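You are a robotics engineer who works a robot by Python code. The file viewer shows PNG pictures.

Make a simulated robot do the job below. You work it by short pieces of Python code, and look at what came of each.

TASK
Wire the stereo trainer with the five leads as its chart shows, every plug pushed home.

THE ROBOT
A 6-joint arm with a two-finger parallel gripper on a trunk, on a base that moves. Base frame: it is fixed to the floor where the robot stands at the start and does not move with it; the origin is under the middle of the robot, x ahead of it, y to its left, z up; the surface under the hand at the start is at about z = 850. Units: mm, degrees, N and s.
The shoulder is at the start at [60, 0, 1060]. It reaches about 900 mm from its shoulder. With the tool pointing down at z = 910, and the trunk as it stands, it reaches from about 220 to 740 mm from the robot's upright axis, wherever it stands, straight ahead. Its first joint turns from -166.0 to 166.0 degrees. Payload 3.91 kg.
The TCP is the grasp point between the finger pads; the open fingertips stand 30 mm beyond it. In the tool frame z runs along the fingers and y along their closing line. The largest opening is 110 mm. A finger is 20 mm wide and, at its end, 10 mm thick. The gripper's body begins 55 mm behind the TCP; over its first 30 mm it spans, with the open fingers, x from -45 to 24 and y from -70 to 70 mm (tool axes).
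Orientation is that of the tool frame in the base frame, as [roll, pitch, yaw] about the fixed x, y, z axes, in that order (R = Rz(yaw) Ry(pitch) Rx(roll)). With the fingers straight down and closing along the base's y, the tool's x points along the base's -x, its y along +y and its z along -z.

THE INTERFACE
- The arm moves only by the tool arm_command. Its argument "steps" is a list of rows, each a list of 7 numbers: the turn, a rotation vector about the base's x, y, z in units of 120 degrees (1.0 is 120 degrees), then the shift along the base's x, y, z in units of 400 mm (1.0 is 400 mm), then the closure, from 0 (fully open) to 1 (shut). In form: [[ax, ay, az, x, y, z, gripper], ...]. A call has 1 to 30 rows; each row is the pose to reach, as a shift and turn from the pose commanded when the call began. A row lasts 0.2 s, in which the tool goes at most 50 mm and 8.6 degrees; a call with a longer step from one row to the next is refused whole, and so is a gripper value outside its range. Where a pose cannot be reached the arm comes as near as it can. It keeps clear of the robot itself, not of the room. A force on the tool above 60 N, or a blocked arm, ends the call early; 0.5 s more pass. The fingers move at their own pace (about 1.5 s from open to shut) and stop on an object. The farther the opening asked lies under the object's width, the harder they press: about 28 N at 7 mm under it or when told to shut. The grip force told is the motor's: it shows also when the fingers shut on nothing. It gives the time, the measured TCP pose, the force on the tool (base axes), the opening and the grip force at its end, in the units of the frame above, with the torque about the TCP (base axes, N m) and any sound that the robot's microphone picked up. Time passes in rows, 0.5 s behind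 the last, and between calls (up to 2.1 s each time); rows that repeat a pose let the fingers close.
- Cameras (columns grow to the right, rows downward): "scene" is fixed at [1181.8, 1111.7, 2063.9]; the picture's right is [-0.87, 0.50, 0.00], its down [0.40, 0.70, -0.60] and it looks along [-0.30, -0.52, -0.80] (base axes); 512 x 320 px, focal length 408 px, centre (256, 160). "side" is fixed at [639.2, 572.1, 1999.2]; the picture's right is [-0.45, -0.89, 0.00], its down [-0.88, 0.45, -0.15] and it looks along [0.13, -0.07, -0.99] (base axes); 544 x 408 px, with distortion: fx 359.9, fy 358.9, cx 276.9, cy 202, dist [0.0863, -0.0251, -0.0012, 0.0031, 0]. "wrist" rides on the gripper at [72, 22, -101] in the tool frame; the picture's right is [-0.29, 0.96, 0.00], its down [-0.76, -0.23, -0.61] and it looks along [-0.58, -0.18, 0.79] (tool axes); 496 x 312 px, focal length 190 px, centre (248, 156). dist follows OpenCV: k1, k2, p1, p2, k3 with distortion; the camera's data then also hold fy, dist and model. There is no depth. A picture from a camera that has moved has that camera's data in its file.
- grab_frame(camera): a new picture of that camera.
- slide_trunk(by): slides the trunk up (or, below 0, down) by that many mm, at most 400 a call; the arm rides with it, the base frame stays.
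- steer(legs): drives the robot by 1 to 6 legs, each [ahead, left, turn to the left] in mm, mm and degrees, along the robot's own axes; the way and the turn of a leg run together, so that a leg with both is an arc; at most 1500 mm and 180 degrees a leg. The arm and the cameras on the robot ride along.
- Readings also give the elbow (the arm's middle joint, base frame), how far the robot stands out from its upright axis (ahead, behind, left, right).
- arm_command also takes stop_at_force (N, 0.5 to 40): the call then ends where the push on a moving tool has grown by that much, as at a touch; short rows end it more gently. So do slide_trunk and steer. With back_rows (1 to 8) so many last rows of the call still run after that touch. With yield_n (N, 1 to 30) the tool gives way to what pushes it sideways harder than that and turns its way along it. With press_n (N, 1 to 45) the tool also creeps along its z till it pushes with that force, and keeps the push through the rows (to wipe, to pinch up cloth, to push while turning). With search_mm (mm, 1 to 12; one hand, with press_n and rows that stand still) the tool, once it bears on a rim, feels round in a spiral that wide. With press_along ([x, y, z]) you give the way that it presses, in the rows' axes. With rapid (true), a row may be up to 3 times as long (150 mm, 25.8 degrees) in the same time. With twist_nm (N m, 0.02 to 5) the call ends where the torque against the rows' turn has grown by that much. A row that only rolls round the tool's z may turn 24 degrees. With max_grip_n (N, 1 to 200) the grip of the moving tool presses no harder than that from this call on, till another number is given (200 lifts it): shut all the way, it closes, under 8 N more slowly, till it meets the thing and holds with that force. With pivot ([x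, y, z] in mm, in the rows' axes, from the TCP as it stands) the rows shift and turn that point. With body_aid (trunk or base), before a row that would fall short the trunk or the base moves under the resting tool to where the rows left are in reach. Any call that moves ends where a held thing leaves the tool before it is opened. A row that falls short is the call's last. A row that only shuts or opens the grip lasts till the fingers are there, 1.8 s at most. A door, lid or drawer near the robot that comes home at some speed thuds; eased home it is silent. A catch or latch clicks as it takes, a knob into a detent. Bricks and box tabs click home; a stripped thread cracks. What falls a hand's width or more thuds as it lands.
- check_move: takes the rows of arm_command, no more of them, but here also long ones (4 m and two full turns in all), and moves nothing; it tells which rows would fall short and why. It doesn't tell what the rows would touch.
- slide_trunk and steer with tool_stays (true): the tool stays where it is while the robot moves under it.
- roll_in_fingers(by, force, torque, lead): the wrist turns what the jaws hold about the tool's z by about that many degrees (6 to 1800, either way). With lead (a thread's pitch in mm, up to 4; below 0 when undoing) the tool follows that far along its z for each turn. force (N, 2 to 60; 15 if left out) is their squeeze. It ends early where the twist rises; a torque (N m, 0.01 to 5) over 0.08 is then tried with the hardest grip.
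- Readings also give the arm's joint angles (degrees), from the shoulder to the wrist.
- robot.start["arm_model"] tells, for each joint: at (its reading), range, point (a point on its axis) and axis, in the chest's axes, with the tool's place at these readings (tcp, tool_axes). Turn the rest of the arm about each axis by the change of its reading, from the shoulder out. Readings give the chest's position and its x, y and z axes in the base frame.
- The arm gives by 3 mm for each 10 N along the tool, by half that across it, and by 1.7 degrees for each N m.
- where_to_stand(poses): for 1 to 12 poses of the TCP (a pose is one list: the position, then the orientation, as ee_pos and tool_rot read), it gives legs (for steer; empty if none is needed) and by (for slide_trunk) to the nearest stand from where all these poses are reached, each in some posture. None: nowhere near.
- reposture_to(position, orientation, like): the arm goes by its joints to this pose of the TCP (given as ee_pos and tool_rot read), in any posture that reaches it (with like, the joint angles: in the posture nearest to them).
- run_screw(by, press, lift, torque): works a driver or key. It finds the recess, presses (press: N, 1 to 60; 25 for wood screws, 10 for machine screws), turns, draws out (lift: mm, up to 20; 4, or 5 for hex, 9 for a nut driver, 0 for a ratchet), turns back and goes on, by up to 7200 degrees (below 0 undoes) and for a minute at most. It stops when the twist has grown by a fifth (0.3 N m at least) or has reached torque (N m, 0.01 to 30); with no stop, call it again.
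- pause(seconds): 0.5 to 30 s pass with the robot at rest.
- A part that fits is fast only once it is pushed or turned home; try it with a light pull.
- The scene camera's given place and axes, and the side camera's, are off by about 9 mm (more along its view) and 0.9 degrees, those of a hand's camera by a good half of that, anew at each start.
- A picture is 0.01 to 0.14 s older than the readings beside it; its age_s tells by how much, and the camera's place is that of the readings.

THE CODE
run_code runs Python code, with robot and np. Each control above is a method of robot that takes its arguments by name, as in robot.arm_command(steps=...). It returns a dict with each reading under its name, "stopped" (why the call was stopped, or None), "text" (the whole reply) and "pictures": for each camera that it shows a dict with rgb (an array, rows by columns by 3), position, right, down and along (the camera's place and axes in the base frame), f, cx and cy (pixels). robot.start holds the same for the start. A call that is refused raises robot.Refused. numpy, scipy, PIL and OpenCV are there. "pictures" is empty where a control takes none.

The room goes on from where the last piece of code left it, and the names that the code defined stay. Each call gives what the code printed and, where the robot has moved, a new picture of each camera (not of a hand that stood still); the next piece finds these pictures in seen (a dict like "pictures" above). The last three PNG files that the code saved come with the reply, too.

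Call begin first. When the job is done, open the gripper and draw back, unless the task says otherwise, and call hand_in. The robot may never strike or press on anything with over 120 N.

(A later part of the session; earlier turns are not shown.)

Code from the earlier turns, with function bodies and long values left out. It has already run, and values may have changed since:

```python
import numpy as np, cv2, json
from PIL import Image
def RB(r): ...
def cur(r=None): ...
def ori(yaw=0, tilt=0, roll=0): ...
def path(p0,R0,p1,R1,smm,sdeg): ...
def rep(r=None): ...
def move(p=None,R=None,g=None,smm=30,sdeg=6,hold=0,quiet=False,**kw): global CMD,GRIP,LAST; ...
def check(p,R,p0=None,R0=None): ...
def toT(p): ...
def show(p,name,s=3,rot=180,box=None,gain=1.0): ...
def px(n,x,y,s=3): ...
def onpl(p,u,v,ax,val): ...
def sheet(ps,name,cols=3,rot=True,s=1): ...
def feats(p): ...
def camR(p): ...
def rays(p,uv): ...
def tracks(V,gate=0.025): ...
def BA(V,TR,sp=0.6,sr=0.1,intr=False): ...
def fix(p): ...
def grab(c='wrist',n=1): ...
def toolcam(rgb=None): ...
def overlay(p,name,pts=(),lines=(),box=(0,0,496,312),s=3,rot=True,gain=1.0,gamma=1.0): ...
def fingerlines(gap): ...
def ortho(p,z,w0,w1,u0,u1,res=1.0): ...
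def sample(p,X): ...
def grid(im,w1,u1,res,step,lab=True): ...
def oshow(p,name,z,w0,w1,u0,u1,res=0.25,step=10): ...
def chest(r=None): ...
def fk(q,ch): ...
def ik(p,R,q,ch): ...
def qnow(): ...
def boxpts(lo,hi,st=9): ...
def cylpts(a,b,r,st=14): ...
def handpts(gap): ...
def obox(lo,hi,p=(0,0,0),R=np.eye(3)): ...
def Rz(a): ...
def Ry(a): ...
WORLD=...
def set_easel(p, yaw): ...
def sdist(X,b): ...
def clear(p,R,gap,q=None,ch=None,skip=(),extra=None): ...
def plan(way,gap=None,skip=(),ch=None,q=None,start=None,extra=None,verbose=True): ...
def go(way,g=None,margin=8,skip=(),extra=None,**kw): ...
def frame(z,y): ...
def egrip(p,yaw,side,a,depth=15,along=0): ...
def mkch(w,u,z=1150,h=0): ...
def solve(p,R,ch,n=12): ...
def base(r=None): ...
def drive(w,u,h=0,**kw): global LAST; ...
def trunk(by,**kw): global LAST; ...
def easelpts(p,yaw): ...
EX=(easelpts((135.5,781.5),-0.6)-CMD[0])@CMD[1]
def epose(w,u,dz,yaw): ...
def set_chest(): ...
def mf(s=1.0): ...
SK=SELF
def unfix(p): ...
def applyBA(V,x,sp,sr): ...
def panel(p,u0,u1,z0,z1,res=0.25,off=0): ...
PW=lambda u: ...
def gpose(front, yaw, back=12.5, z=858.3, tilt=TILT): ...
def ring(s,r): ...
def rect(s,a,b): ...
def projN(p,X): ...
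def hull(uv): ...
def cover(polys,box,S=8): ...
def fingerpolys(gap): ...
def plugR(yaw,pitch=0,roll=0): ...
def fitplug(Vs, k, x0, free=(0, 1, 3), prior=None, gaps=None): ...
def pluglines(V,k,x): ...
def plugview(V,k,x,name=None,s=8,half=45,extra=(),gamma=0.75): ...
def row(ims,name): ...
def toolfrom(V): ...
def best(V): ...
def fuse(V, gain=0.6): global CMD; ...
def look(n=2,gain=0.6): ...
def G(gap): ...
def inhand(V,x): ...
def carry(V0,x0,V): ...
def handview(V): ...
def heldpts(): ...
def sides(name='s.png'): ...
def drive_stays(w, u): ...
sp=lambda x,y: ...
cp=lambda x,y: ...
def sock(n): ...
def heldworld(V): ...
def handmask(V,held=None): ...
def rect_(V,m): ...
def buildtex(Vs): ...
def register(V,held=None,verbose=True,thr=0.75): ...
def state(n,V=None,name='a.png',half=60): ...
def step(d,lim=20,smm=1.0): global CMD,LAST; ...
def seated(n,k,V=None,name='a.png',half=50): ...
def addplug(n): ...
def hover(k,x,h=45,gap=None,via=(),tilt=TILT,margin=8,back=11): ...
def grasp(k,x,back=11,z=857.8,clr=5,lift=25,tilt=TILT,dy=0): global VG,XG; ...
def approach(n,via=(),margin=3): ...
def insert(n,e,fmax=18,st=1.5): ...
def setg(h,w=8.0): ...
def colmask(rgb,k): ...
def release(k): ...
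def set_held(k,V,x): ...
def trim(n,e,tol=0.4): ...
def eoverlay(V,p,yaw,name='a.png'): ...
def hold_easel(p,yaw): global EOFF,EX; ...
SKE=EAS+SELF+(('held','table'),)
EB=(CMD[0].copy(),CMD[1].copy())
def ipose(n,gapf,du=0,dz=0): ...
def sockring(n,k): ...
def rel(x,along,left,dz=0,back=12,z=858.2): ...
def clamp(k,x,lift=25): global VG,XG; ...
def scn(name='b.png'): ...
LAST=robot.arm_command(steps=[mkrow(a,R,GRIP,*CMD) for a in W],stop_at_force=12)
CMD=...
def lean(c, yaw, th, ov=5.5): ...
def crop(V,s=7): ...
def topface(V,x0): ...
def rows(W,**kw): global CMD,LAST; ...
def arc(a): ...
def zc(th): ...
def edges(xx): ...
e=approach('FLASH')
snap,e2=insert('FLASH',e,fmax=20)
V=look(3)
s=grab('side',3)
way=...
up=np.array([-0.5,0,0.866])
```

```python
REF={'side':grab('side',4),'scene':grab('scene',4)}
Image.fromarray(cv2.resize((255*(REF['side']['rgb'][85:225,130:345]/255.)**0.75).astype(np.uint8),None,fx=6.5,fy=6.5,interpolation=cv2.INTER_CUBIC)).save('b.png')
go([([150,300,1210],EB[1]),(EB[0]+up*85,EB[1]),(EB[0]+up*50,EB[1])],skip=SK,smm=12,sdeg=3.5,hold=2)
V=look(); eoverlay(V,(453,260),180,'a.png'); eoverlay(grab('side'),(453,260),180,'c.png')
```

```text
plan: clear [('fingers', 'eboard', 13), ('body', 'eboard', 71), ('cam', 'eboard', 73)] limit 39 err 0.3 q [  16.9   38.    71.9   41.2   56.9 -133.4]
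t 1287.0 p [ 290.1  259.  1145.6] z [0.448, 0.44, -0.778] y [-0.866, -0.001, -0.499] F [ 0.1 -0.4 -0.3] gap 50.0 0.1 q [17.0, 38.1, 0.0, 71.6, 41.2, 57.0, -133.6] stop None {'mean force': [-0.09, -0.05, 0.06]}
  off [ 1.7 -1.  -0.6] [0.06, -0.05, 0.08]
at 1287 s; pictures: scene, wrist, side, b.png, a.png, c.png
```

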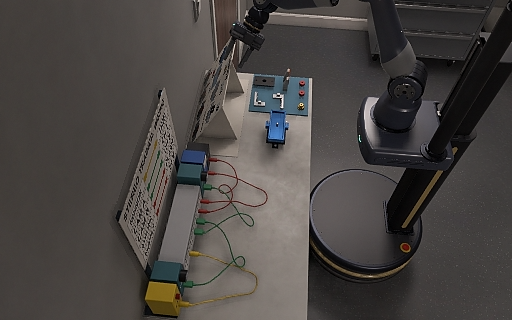

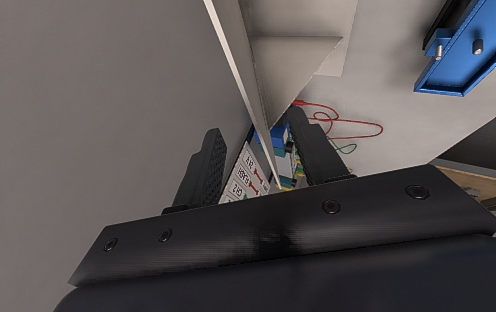

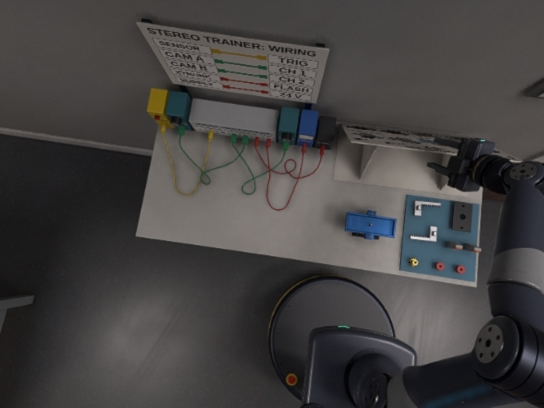

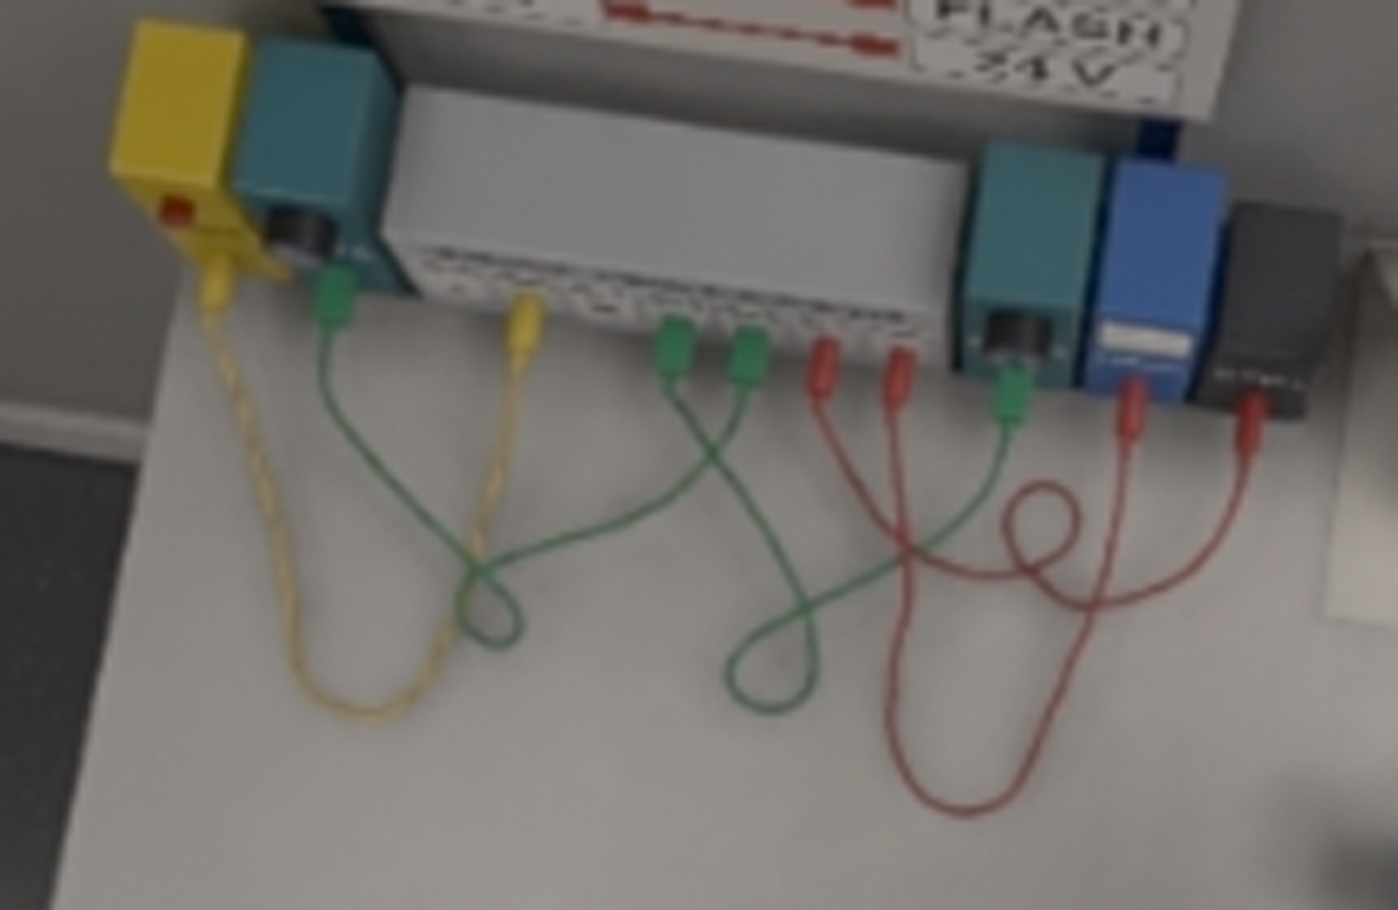

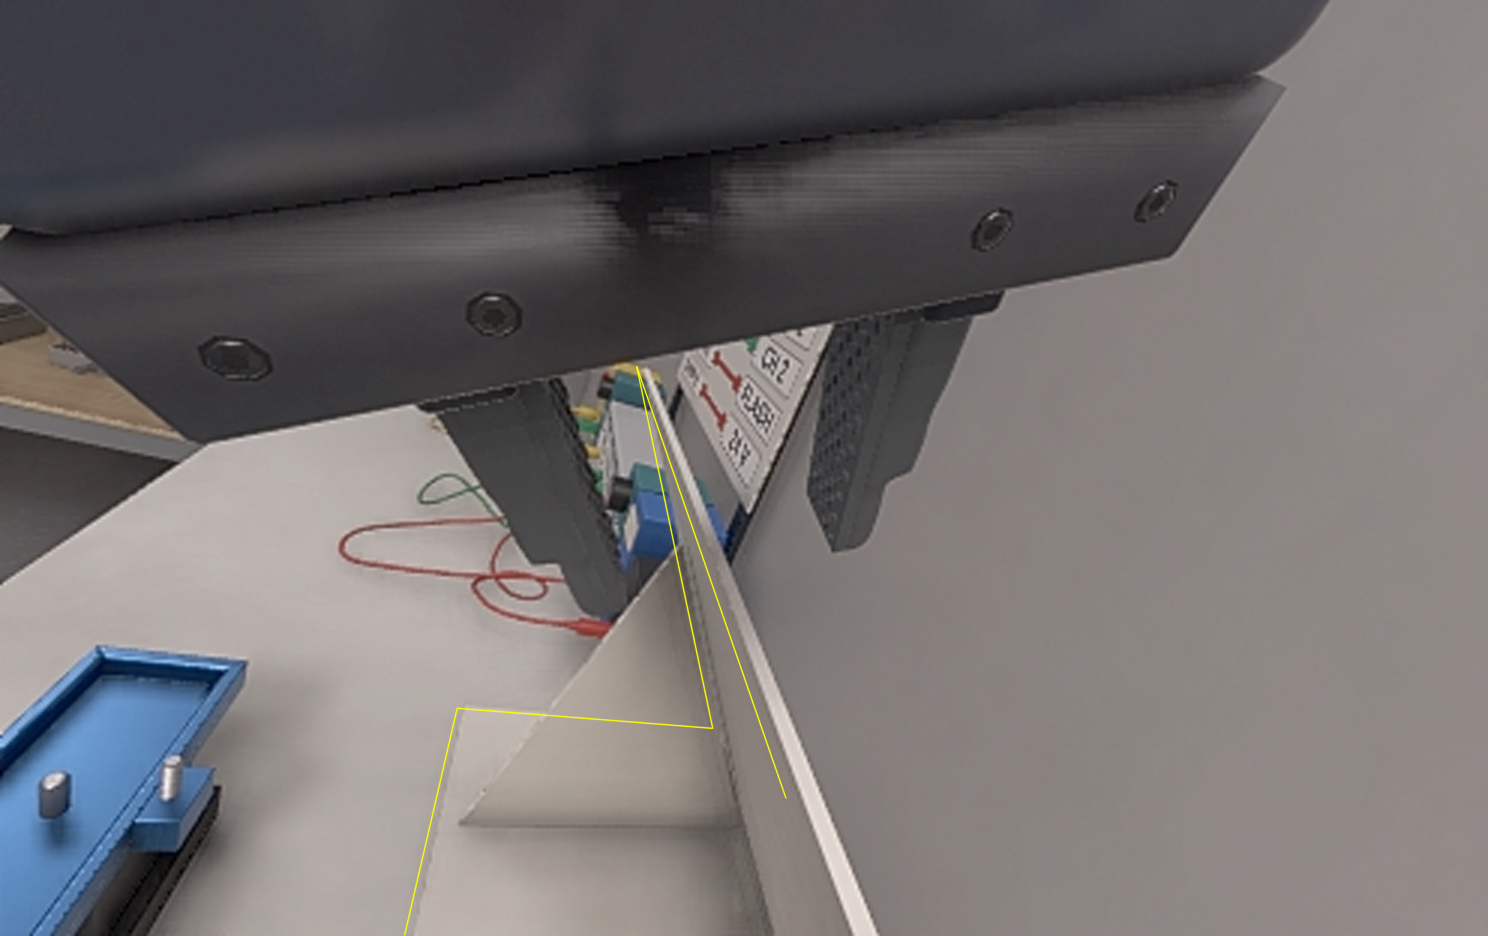

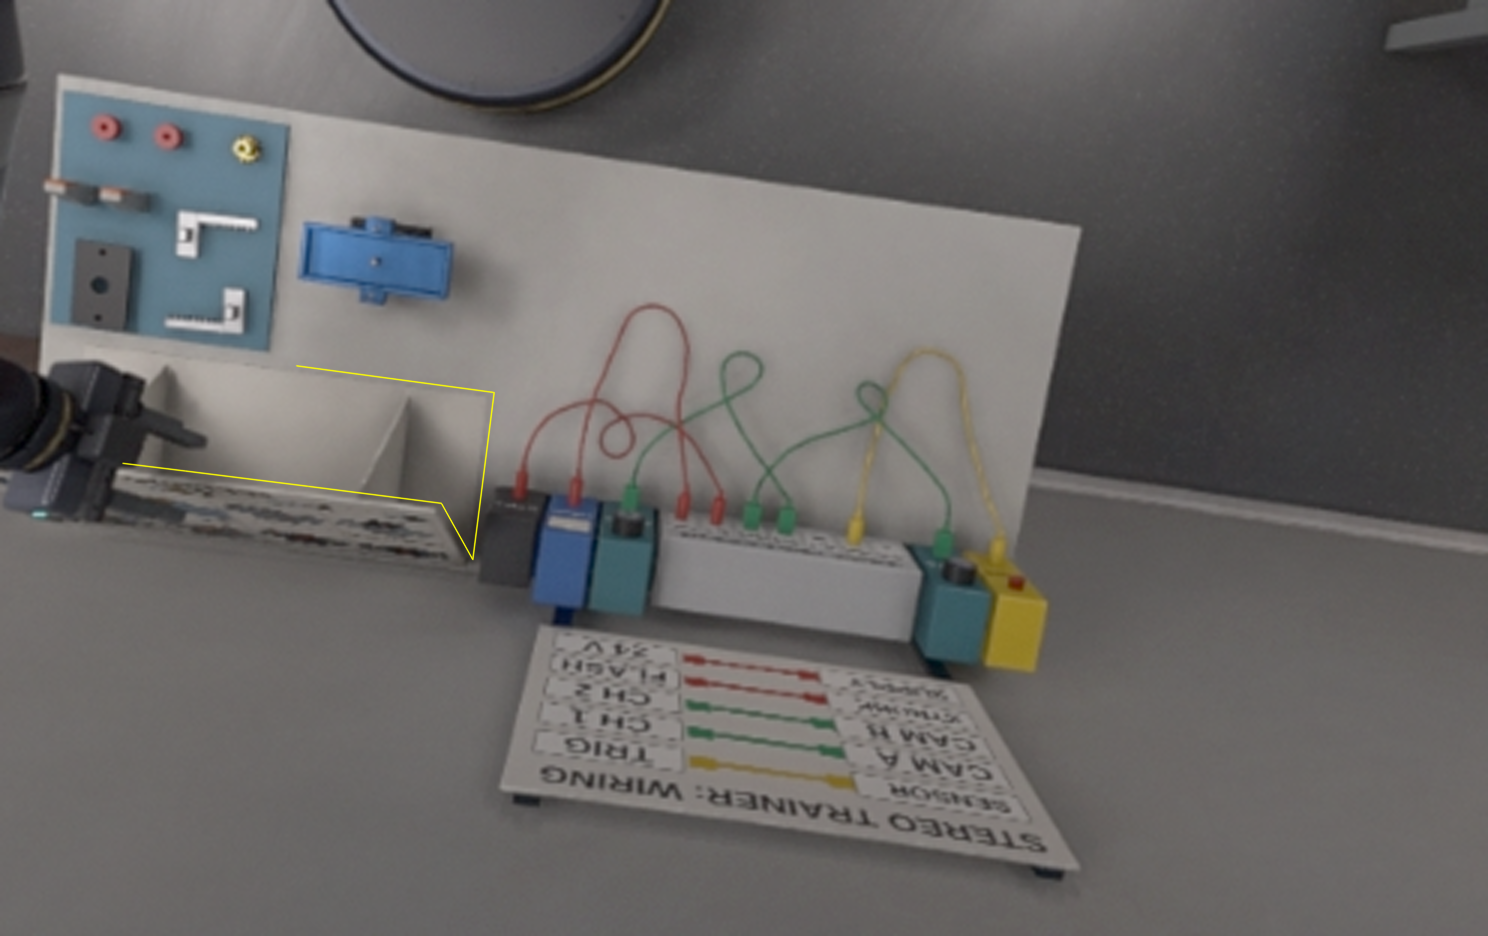

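```python
sv=CMD; CMD=[EB[0].copy(),EB[1]]; hold_easel((453,260),180); CMD=sv
def ec(cw,cu,dz,yaw):
    f=np.array([cw,cu,0])-Rz(yaw)@[95,0,0]; return epose(f[0],f[1],dz,yaw)
W1=[epose(450,260,12,180),epose(435,258,60,180),epose(420,258,170,180),ec(190,260,170,180)]
W2=[ec(170,255,170,135),ec(140,240,170,90),ec(110,210,160,45),ec(70,170,150,-1)]
print(np.round(WORLD['housing'][0],0) if False else '',)
q0=ik(*EB,qnow(),chest())[0]
r=plan(W1+W2,gap=5,skip=SKE,extra=EX,start=EB,q=q0,verbose=2)
c=chest()
for bw,bu in ((-347,920),(-320,945),(-330,980)):
    ch=(c[0]+np.array([bw-base()[0],bu-base()[1],0]),c[1]); st=(W2[-1][0]+np.array([bw-base()[0],bu-base()[1],0]),W2[-1][1])
    print(bw,bu)
    plan([epose(-62,768,60,-1),epose(-62,768,0,-1),epose(105,768,0,-1)],gap=5,skip=SKE+('chest','shoulder'),extra=EX,start=st,q=r[3],ch=ch,verbose=2)
```

```text
q [  16.3   43.1   69.1   42.1   54.8 -134.8]
   q [  17.    37.9   68.9   39.9   59.2 -131.2]
   q [  17.5   31.2   60.    35.7   71.9 -121.1]
   q [  23.6   11.3   86.1   38.2   70.6 -130.2]
   q [  6.   -0.2  97.8   5.   43.7 -60.7]
   q [ -9.8   6.6  91.2 -35.6  62.6  13.7]
   q [ -7.   21.   76.1 -38.6  89.1  47.4]
   q [  6.9  31.7  62.7 -31.  109.8  72.4]
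plan: clear [('held', 'mat', 4), ('held', 'wall', 20), ('held', 'supply', 24)] limit 5 err 0.3 q [  6.9  31.7  62.7 -31.  109.8  72.4]
-347 920
   q [  8.2  30.6  80.4 -29.7  94.7  79.9]
   q [  8.2  35.4  84.7 -29.6  86.9  84.3]
   q [  5.9  60.4  39.2 -29.8 105.7  76.1]
plan: clear [('held', 'pCAMA', 40), ('held', 'pTRIG', 40), ('held', 'pCH2', 41)] limit 7 err 0.3 q [  5.9  60.4  39.2 -29.8 105.7  76.1]
-320 945
   q [ 11.9  27.5  85.1 -31.2  91.7  77.7]
   q [ 11.9  32.6  89.3 -31.4  83.7  82.5]
   q [  8.6  56.   47.6 -30.3 101.   75.8]
plan: clear [('held', 'pCAMA', 40), ('held', 'pTRIG', 40), ('held', 'pCH2', 41)] limit 8 err 0.3 q [  8.6  56.   47.6 -30.3 101.   75.8]
-330 980
   q [ 15.9  30.   81.3 -32.7  90.8  73.8]
   q [ 15.9  34.9  85.5 -33.   83.2  78.8]
   q [ 11.6  59.   42.  -31.8 101.7  71.8]
plan: clear [('held', 'pCAMA', 40), ('held', 'pTRIG', 40), ('held', 'pCH2', 41)] limit 7 err 0.3 q [ 11.6  59.   42.  -31.8 101.7  71.8]
at 1287 s; pictures: none, as the robot has not moved
```

```python
r=move(EB[0],EB[1],smm=5,hold=2,stop_at_force=5); assert not r['stopped']
move(g=G(16),hold=3,quiet=True)
move(g=1.0,hold=8); print(mf(0.5))
hold_easel((453,260),180)
r=move(*epose(450,260,12,180),smm=2,hold=3,stop_at_force=12); print(mf(0.5))
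s,b=sides('a.png')
Image.fromarray(cv2.resize(b['rgb'][0:180,160:330],None,fx=5,fy=5,interpolation=cv2.INTER_CUBIC)).save('b.png')
```

```text
t 1289.6 p [ 313.   258.7 1105. ] z [0.45, 0.44, -0.777] y [-0.866, -0.0, -0.501] F [ 0.1 -0.2  0.9] gap 50.0 0.1 q [16.2, 44.2, 0.0, 69.0, 42.7, 53.9, -135.7] stop None {'mean force': [0.02, 0.18, -0.01]}
t 1293.4 p [ 313.5  259.8 1103. ] z [0.449, 0.44, -0.778] y [-0.866, 0.001, -0.499] F [-0.2 -0.6 -0.1] gap 2.9 28.5 q [16.2, 44.3, 0.0, 69.0, 42.8, 53.9, -135.6] stop None {'mean force': [0.1, 0.1, -0.01]}
(array([ 0.4, -0.1, -0.1]), array([ 0. , -0. , -0.1]))
t 1296.1 p [ 311.3  259.7 1115.7] z [0.447, 0.44, -0.779] y [-0.867, -0.0, -0.498] F [-0.6  0.  -1.8] gap 2.9 27.9 q [16.3, 43.1, 0.0, 68.8, 42.0, 55.0, -134.5] stop None {'mean force': [-0.06, -0.24, -2.66]}
(array([-0., -0., -3.]), array([-0. ,  0.2, -0. ]))
at 1297 s; pictures: scene, wrist, side, a.png, b.png
```

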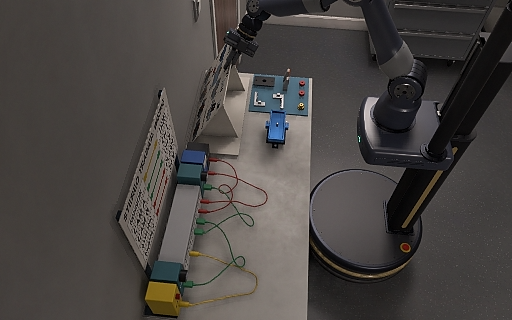

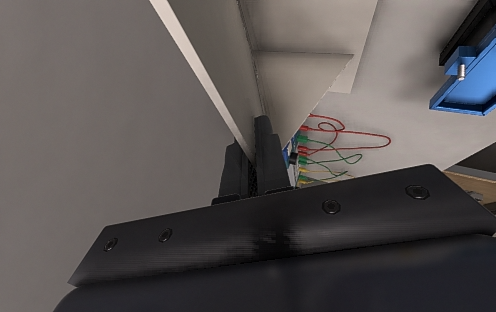

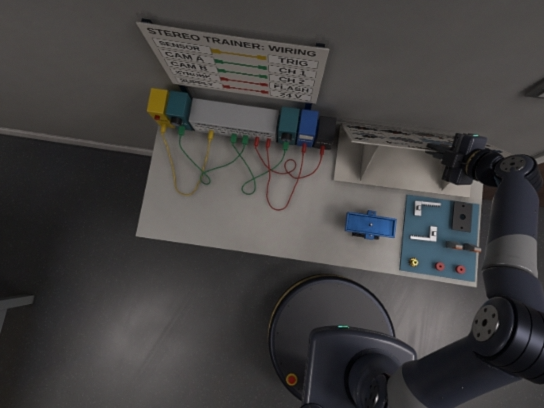

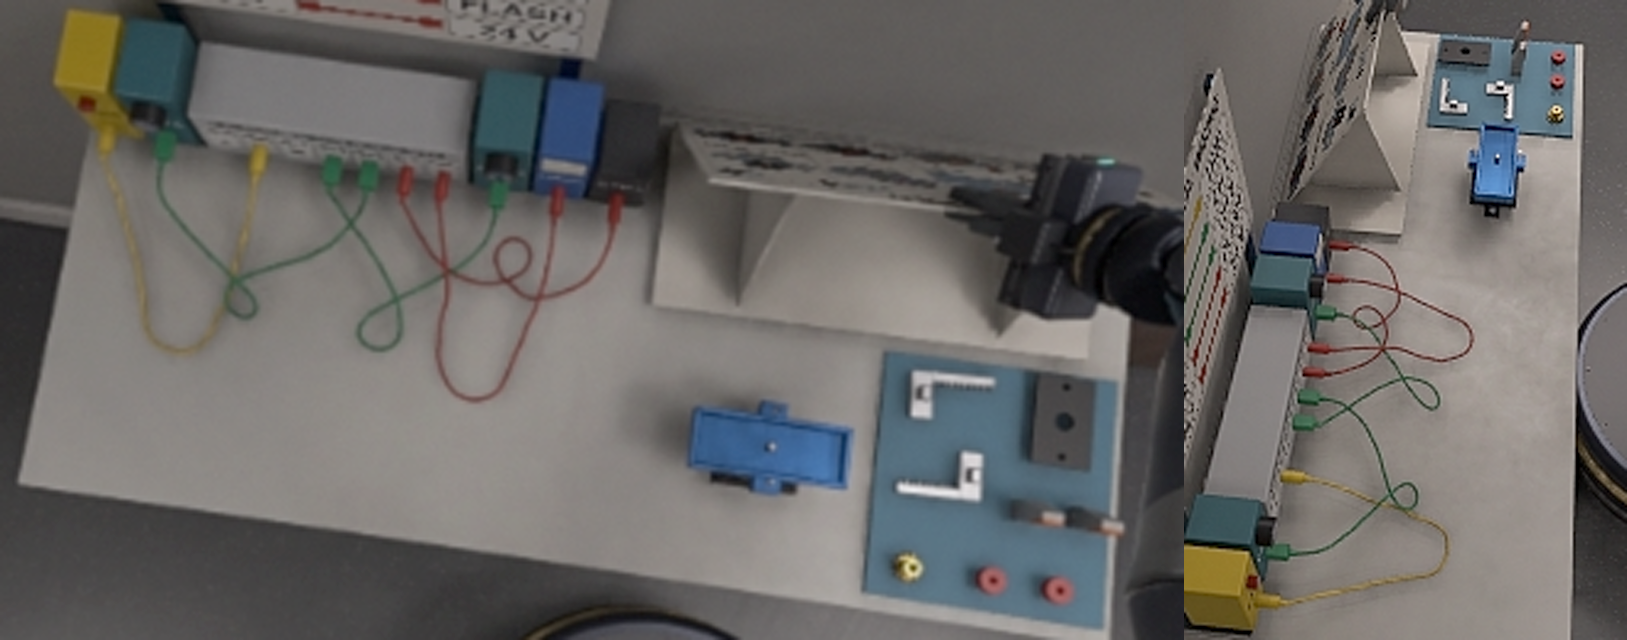

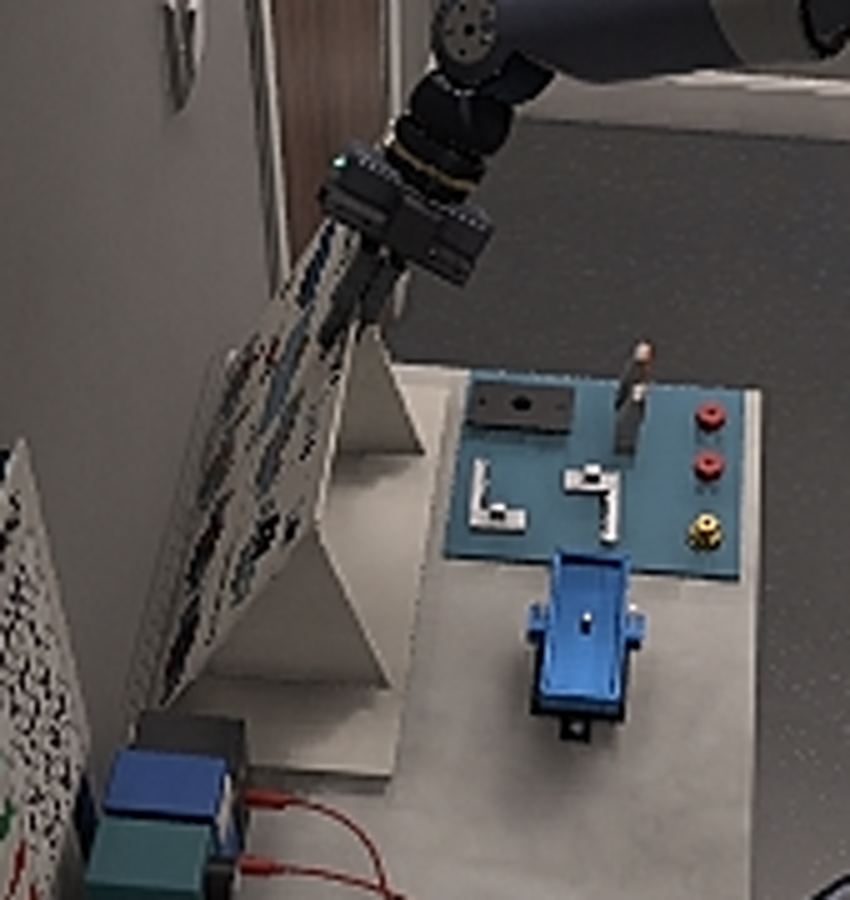

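```python
W1=[epose(442,258,60,180),epose(425,258,170,180),ec(190,260,170,180)]
go(W1+[ec(170,255,170,135),ec(140,240,170,90)],skip=SKE,extra=EX,smm=10,sdeg=2.5,hold=2,margin=3)
print(mf(0.5))
```

```text
plan: clear [('held', 'mat', 6), ('held', 'wall', 22), ('held', 'supply', 24)] limit 38 err 0.3 q [ -9.8   6.5  91.3 -35.6  62.6  13.7]
t 1313.9 p [ 139.8  284.9 1273.1] z [0.441, -0.449, -0.777] y [0.002, 0.867, -0.499] F [-0.7 -0.2 -2.1] gap 2.9 27.9 q [-9.9, 6.5, 0.0, 91.1, -35.6, 62.6, 13.8] stop None {'mean force': [-0.16, 0.1, -2.63]}
(array([-0.2, -0. , -2.4]), array([ 0.2,  0. , -0. ]))
at 1314 s; pictures: scene, wrist, side
```

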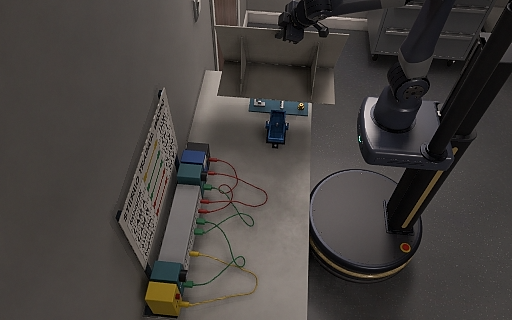

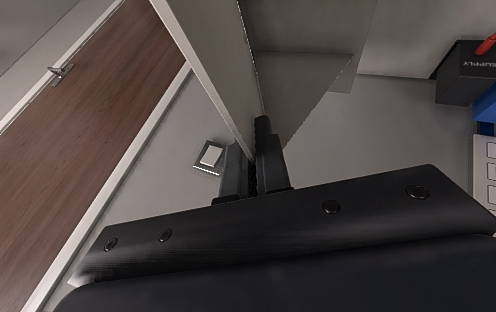

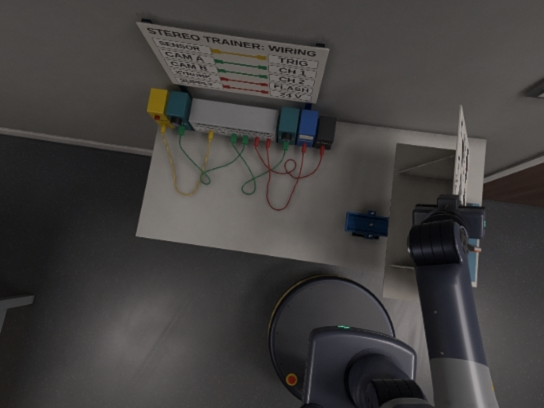

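```python
W2=[ec(110,210,165,45),ec(55,165,150,3)]
go(W2,skip=SKE,extra=EX,smm=10,sdeg=2.5,hold=2,margin=10)
# check the drive
b=base(); c=chest(); q=qnow(); worst={}
for s in np.linspace(0,1,30):
    dd=s*np.array([-322-b[0],945-b[1],0])
    for k,v in clear(CMD[0]+dd,CMD[1],5,q,(c[0]+dd,c[1]),SKE+('chest','shoulder'),EX).items(): worst[k]=min(worst.get(k,1e9),v)
w=sorted(worst.items(),key=lambda a:a[1])[:3]; print(w)
assert w[0][1]>25
drive(-322,945,stop_at_force=15); set_chest(); print(mf(0.5))
```

```text
plan: clear [('held', 'stand', 50), ('held', 'chest', 51), ('held', 'housing', 65)] limit 9 err 0.3 q [  6.7  28.3  67.7 -32.1 106.4  69.9]
t 1323.1 p [  99.9  168.6 1255. ] z [-0.428, -0.459, -0.779] y [0.864, 0.046, -0.502] F [ 0.1 -1.2 -2.9] gap 2.9 28.0 q [6.6, 28.2, 0.0, 67.4, -32.0, 106.9, 69.7] stop None {'mean force': [-0.25, -0.31, -2.17]}
[(('held', 'stand'), np.float64(50.0)), (('held', 'housing'), np.float64(65.0)), (('held', 'mat'), np.float64(119.22894890347469))]
base [-323.1  938.4   -0.4] None
t 1335.7 p [ 123.4  785.8 1255.6] z [-0.428, -0.46, -0.778] y [0.864, 0.045, -0.502] F [ 0.6 -0.5 -3. ] gap 2.9 28.5 q [6.6, 28.2, 0.0, 67.5, -32.0, 106.9, 69.7] stop None {}
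(array([-0.4,  0.1, -2.7]), array([-0. , -0.1,  0. ]))
at 1336 s; pictures: scene, wrist, side
```

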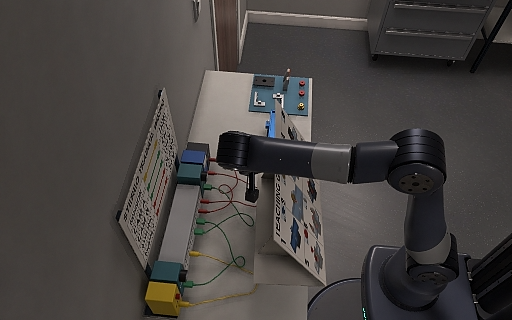

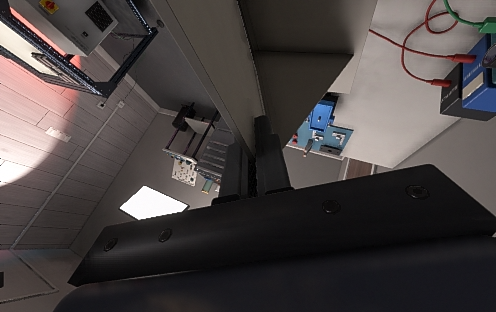

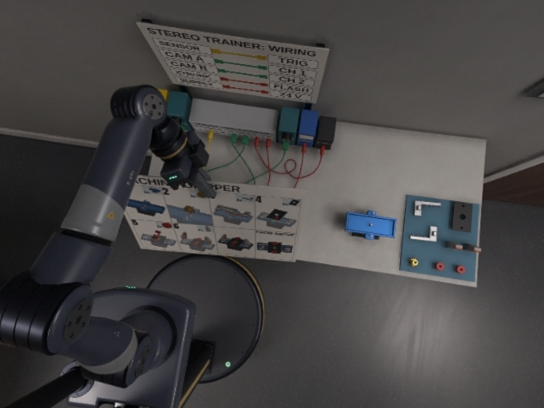

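```python
W=[epose(-30,768,70,-1),epose(-64,768,35,-1),epose(-64,768,10,-1)]
go(W,skip=SKE,extra=EX,smm=8,sdeg=2,hold=2,margin=10)
print(mf(0.5)); V=look(); 
Image.fromarray(cv2.resize(V['rgb'][0:180,220:496],None,fx=5,fy=5,interpolation=cv2.INTER_CUBIC)).save('a.png'); scn()
```

```text
plan: clear [('held', 'chest', 69), ('held', 'housing', 114), ('held', 'shoulder', 149)] limit 10 err 0.3 q [ 10.5  31.5  89.  -30.7  85.5  82.7]
t 1342.1 p [  76.   766.4 1111. ] z [-0.455, -0.43, -0.779] y [0.867, -0.014, -0.498] F [-0.4  0.8 -3.4] gap 2.9 27.8 q [10.6, 31.5, 0.0, 88.9, -30.7, 85.4, 82.6] stop None {'mean force': [-0.29, 0.07, -2.57]}
(array([ 0. , -0.3, -2.6]), array([ 0. , -0.1,  0. ]))
  off [ 1.   0.7 -1.2] [0.03, -0.1, 0.05]
at 1343 s; pictures: scene, wrist, side, a.png, b.png
```

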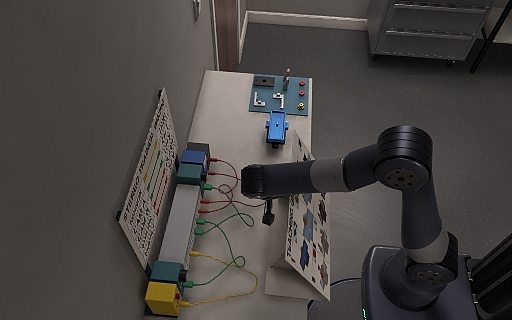

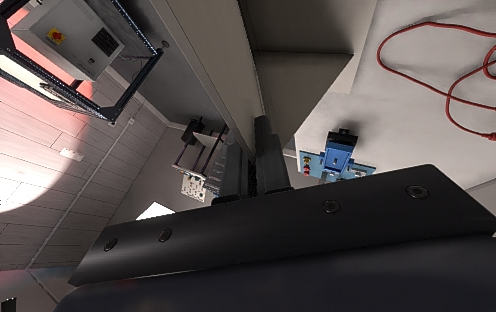

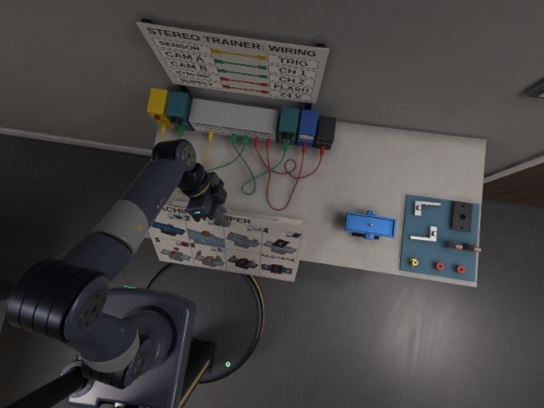

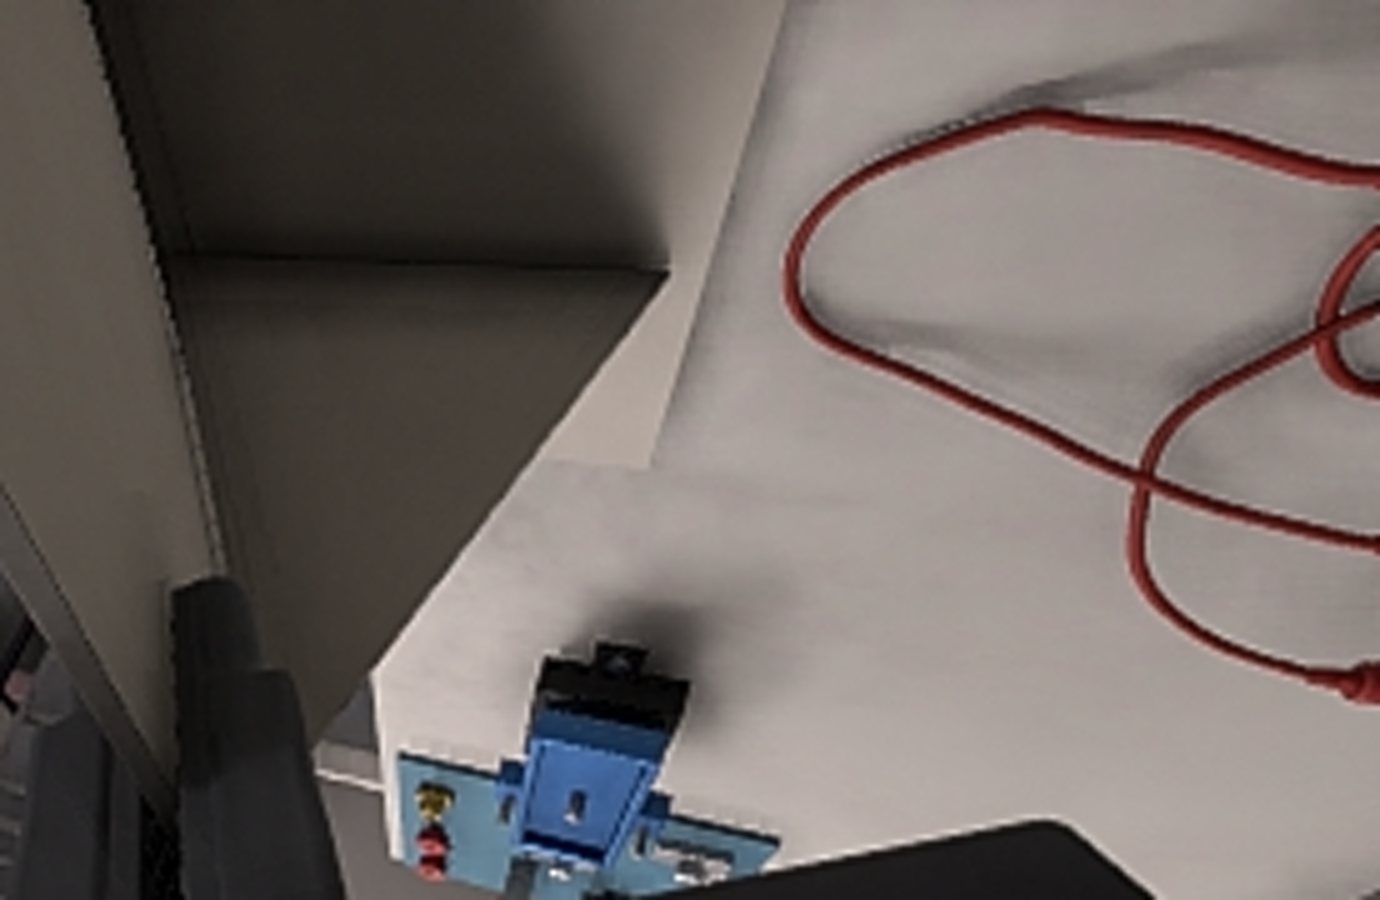

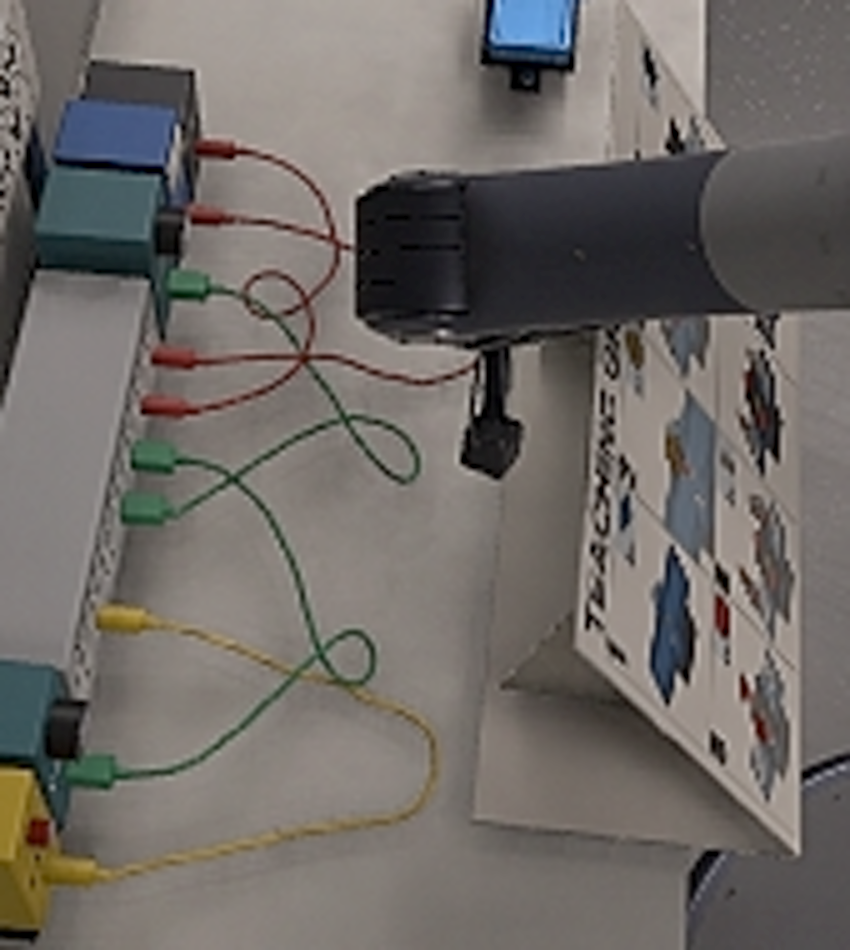

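```python
for i in range(12):
    f=step([0,0,-1.5],lim=6)
    if LAST['stopped'] or f[2]>-0.7: break
print(mf(0.5),CMD[0],epose(-64,768,0,-1)[0])
r=move(CMD[0]+[50,0,0],smm=3,hold=2,stop_at_force=6); print(mf(0.5))
V=look(); Image.fromarray(cv2.resize(V['rgb'][0:180,220:496],None,fx=5,fy=5,interpolation=cv2.INTER_CUBIC)).save('a.png'); scn()
```

```text
p [  74.8  766.  1110.7] F [ 0.1  0.1 -2.4] T [-0.01, -0.16, 0.02]  []
  p [  75.8  766.6 1110.6] F [-0.2 -0.  -2.7] T [-0.01, -0.16, 0.01]  []
  p [  75.7  766.3 1108.4] F [ 0.2 -0.1 -3. ] T [0.03, -0.17, -0.01]  []
  p [  74.3  765.6 1106.7] F [-0.1 -0.1 -2.9] T [-0.01, -0.12, -0.01]  []
  p [  76.2  765.9 1106.3] F [ 0.2 -0.  -2.6] T [0.01, -0.17, 0.01]  []
  p [  75.2  766.1 1104.2] F [-0.2 -0.2 -2.2] T [-0.03, -0.13, 0.01]  []
  p [  75.9  765.  1104.4] F [ 0.2 -0.8  0.9] T [-0.1, -0.03, -0.01]  []
(array([ 0.9, -0.9,  1.4]), array([-0.1, -0. ,  0. ])) [  76.1  766.4 1102.2] [  75.5  765.9 1103.4]
STOPPED stopped in row 5: the force on the tool changed by as much as was asked; the commanded pose now lies on the row's line, as far along as the tool got
t 1353.0 p [  83.9  766.8 1103.1] z [-0.457, -0.432, -0.778] y [0.866, -0.016, -0.499] F [-0.6 -0.8  0.4] gap 2.9 27.7 q [10.3, 33.5, 0.0, 87.6, -30.7, 85.1, 83.2] stop stopped in row 5: the force on the tool changed by as much as was asked; the commanded pose now lies on the row's line, as far along as the tool got {}
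(array([-0.1,  1.3,  1.9]), array([-0. , -0.2,  0.1]))
  off [ 0.5 -0.4  0.6] [0.02, 0.09, -0.05]
at 1354 s; pictures: scene, wrist, side, a.png, b.png
```

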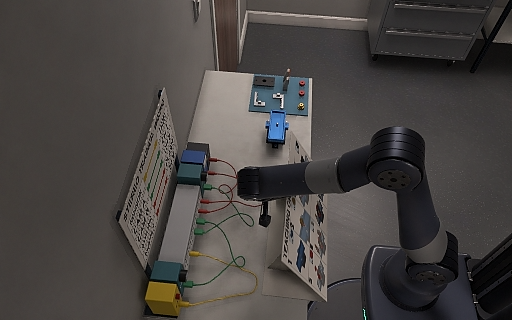

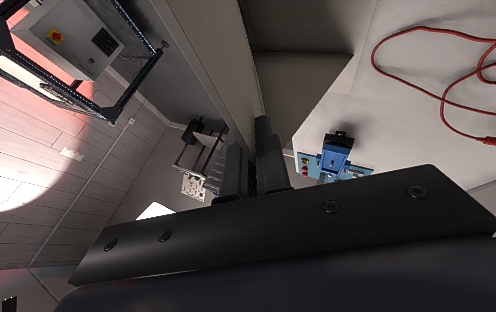

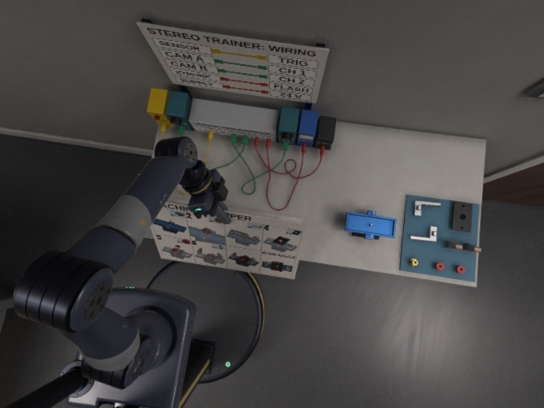

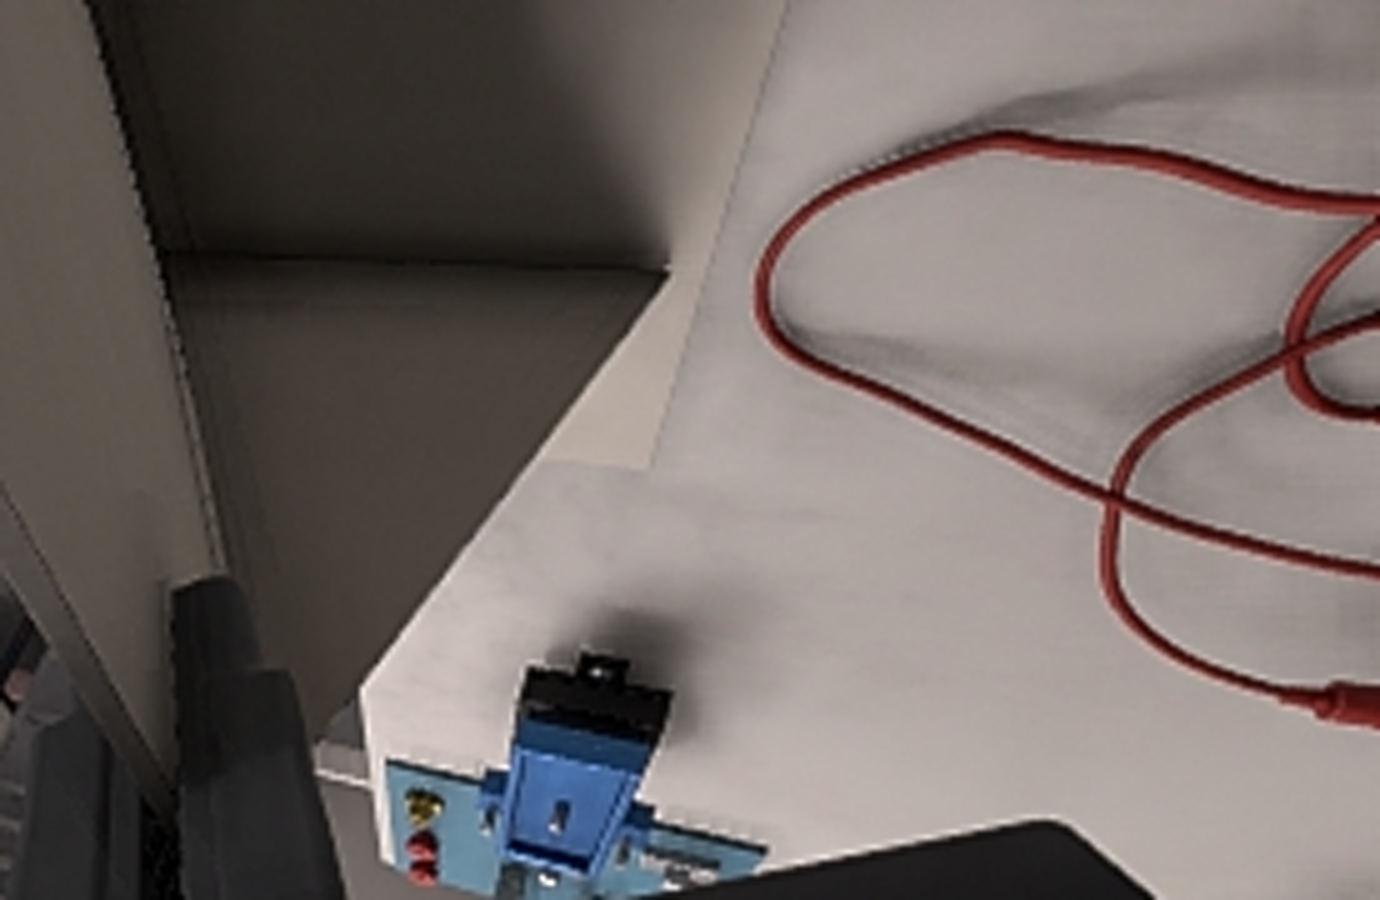

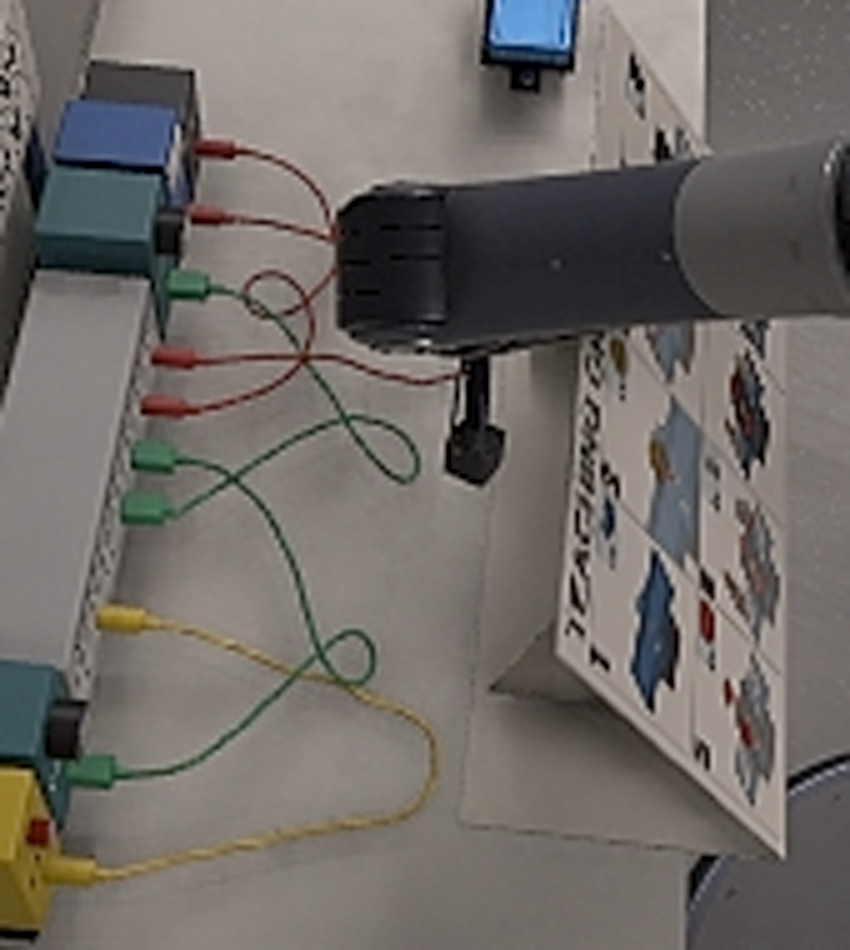

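```python
zs=1104.0
p=CMD[0].copy(); p[2]=zs; move(p,hold=2,quiet=True); print(mf(0.5))
r=move(p+[50,-0.5,0],smm=3,hold=2,stop_at_force=12); print(mf(0.5))
V=look(); Image.fromarray(cv2.resize(V['rgb'][0:180,220:496],None,fx=5,fy=5,interpolation=cv2.INTER_CUBIC)).save('a.png'); scn()
```

```text
(array([ 0.4, -0.2,  1.8]), array([-0. , -0.2,  0. ]))
t 1358.7 p [ 133.   766.1 1105.3] z [-0.466, -0.43, -0.773] y [0.86, -0.016, -0.51] F [-3.3  0.   3.3] gap 2.9 27.6 q [9.2, 40.2, 0.0, 76.4, -30.1, 90.2, 81.6] stop None {'mean force': [-1.79, 1.6, 3.66]}
(array([-2.4,  0.1,  3.7]), array([ 0. ,  0.1, -0. ]))
  off [-0.5  0.4  0.7] [0.08, 0.68, -0.07]
at 1359 s; pictures: scene, wrist, side, a.png, b.png
```

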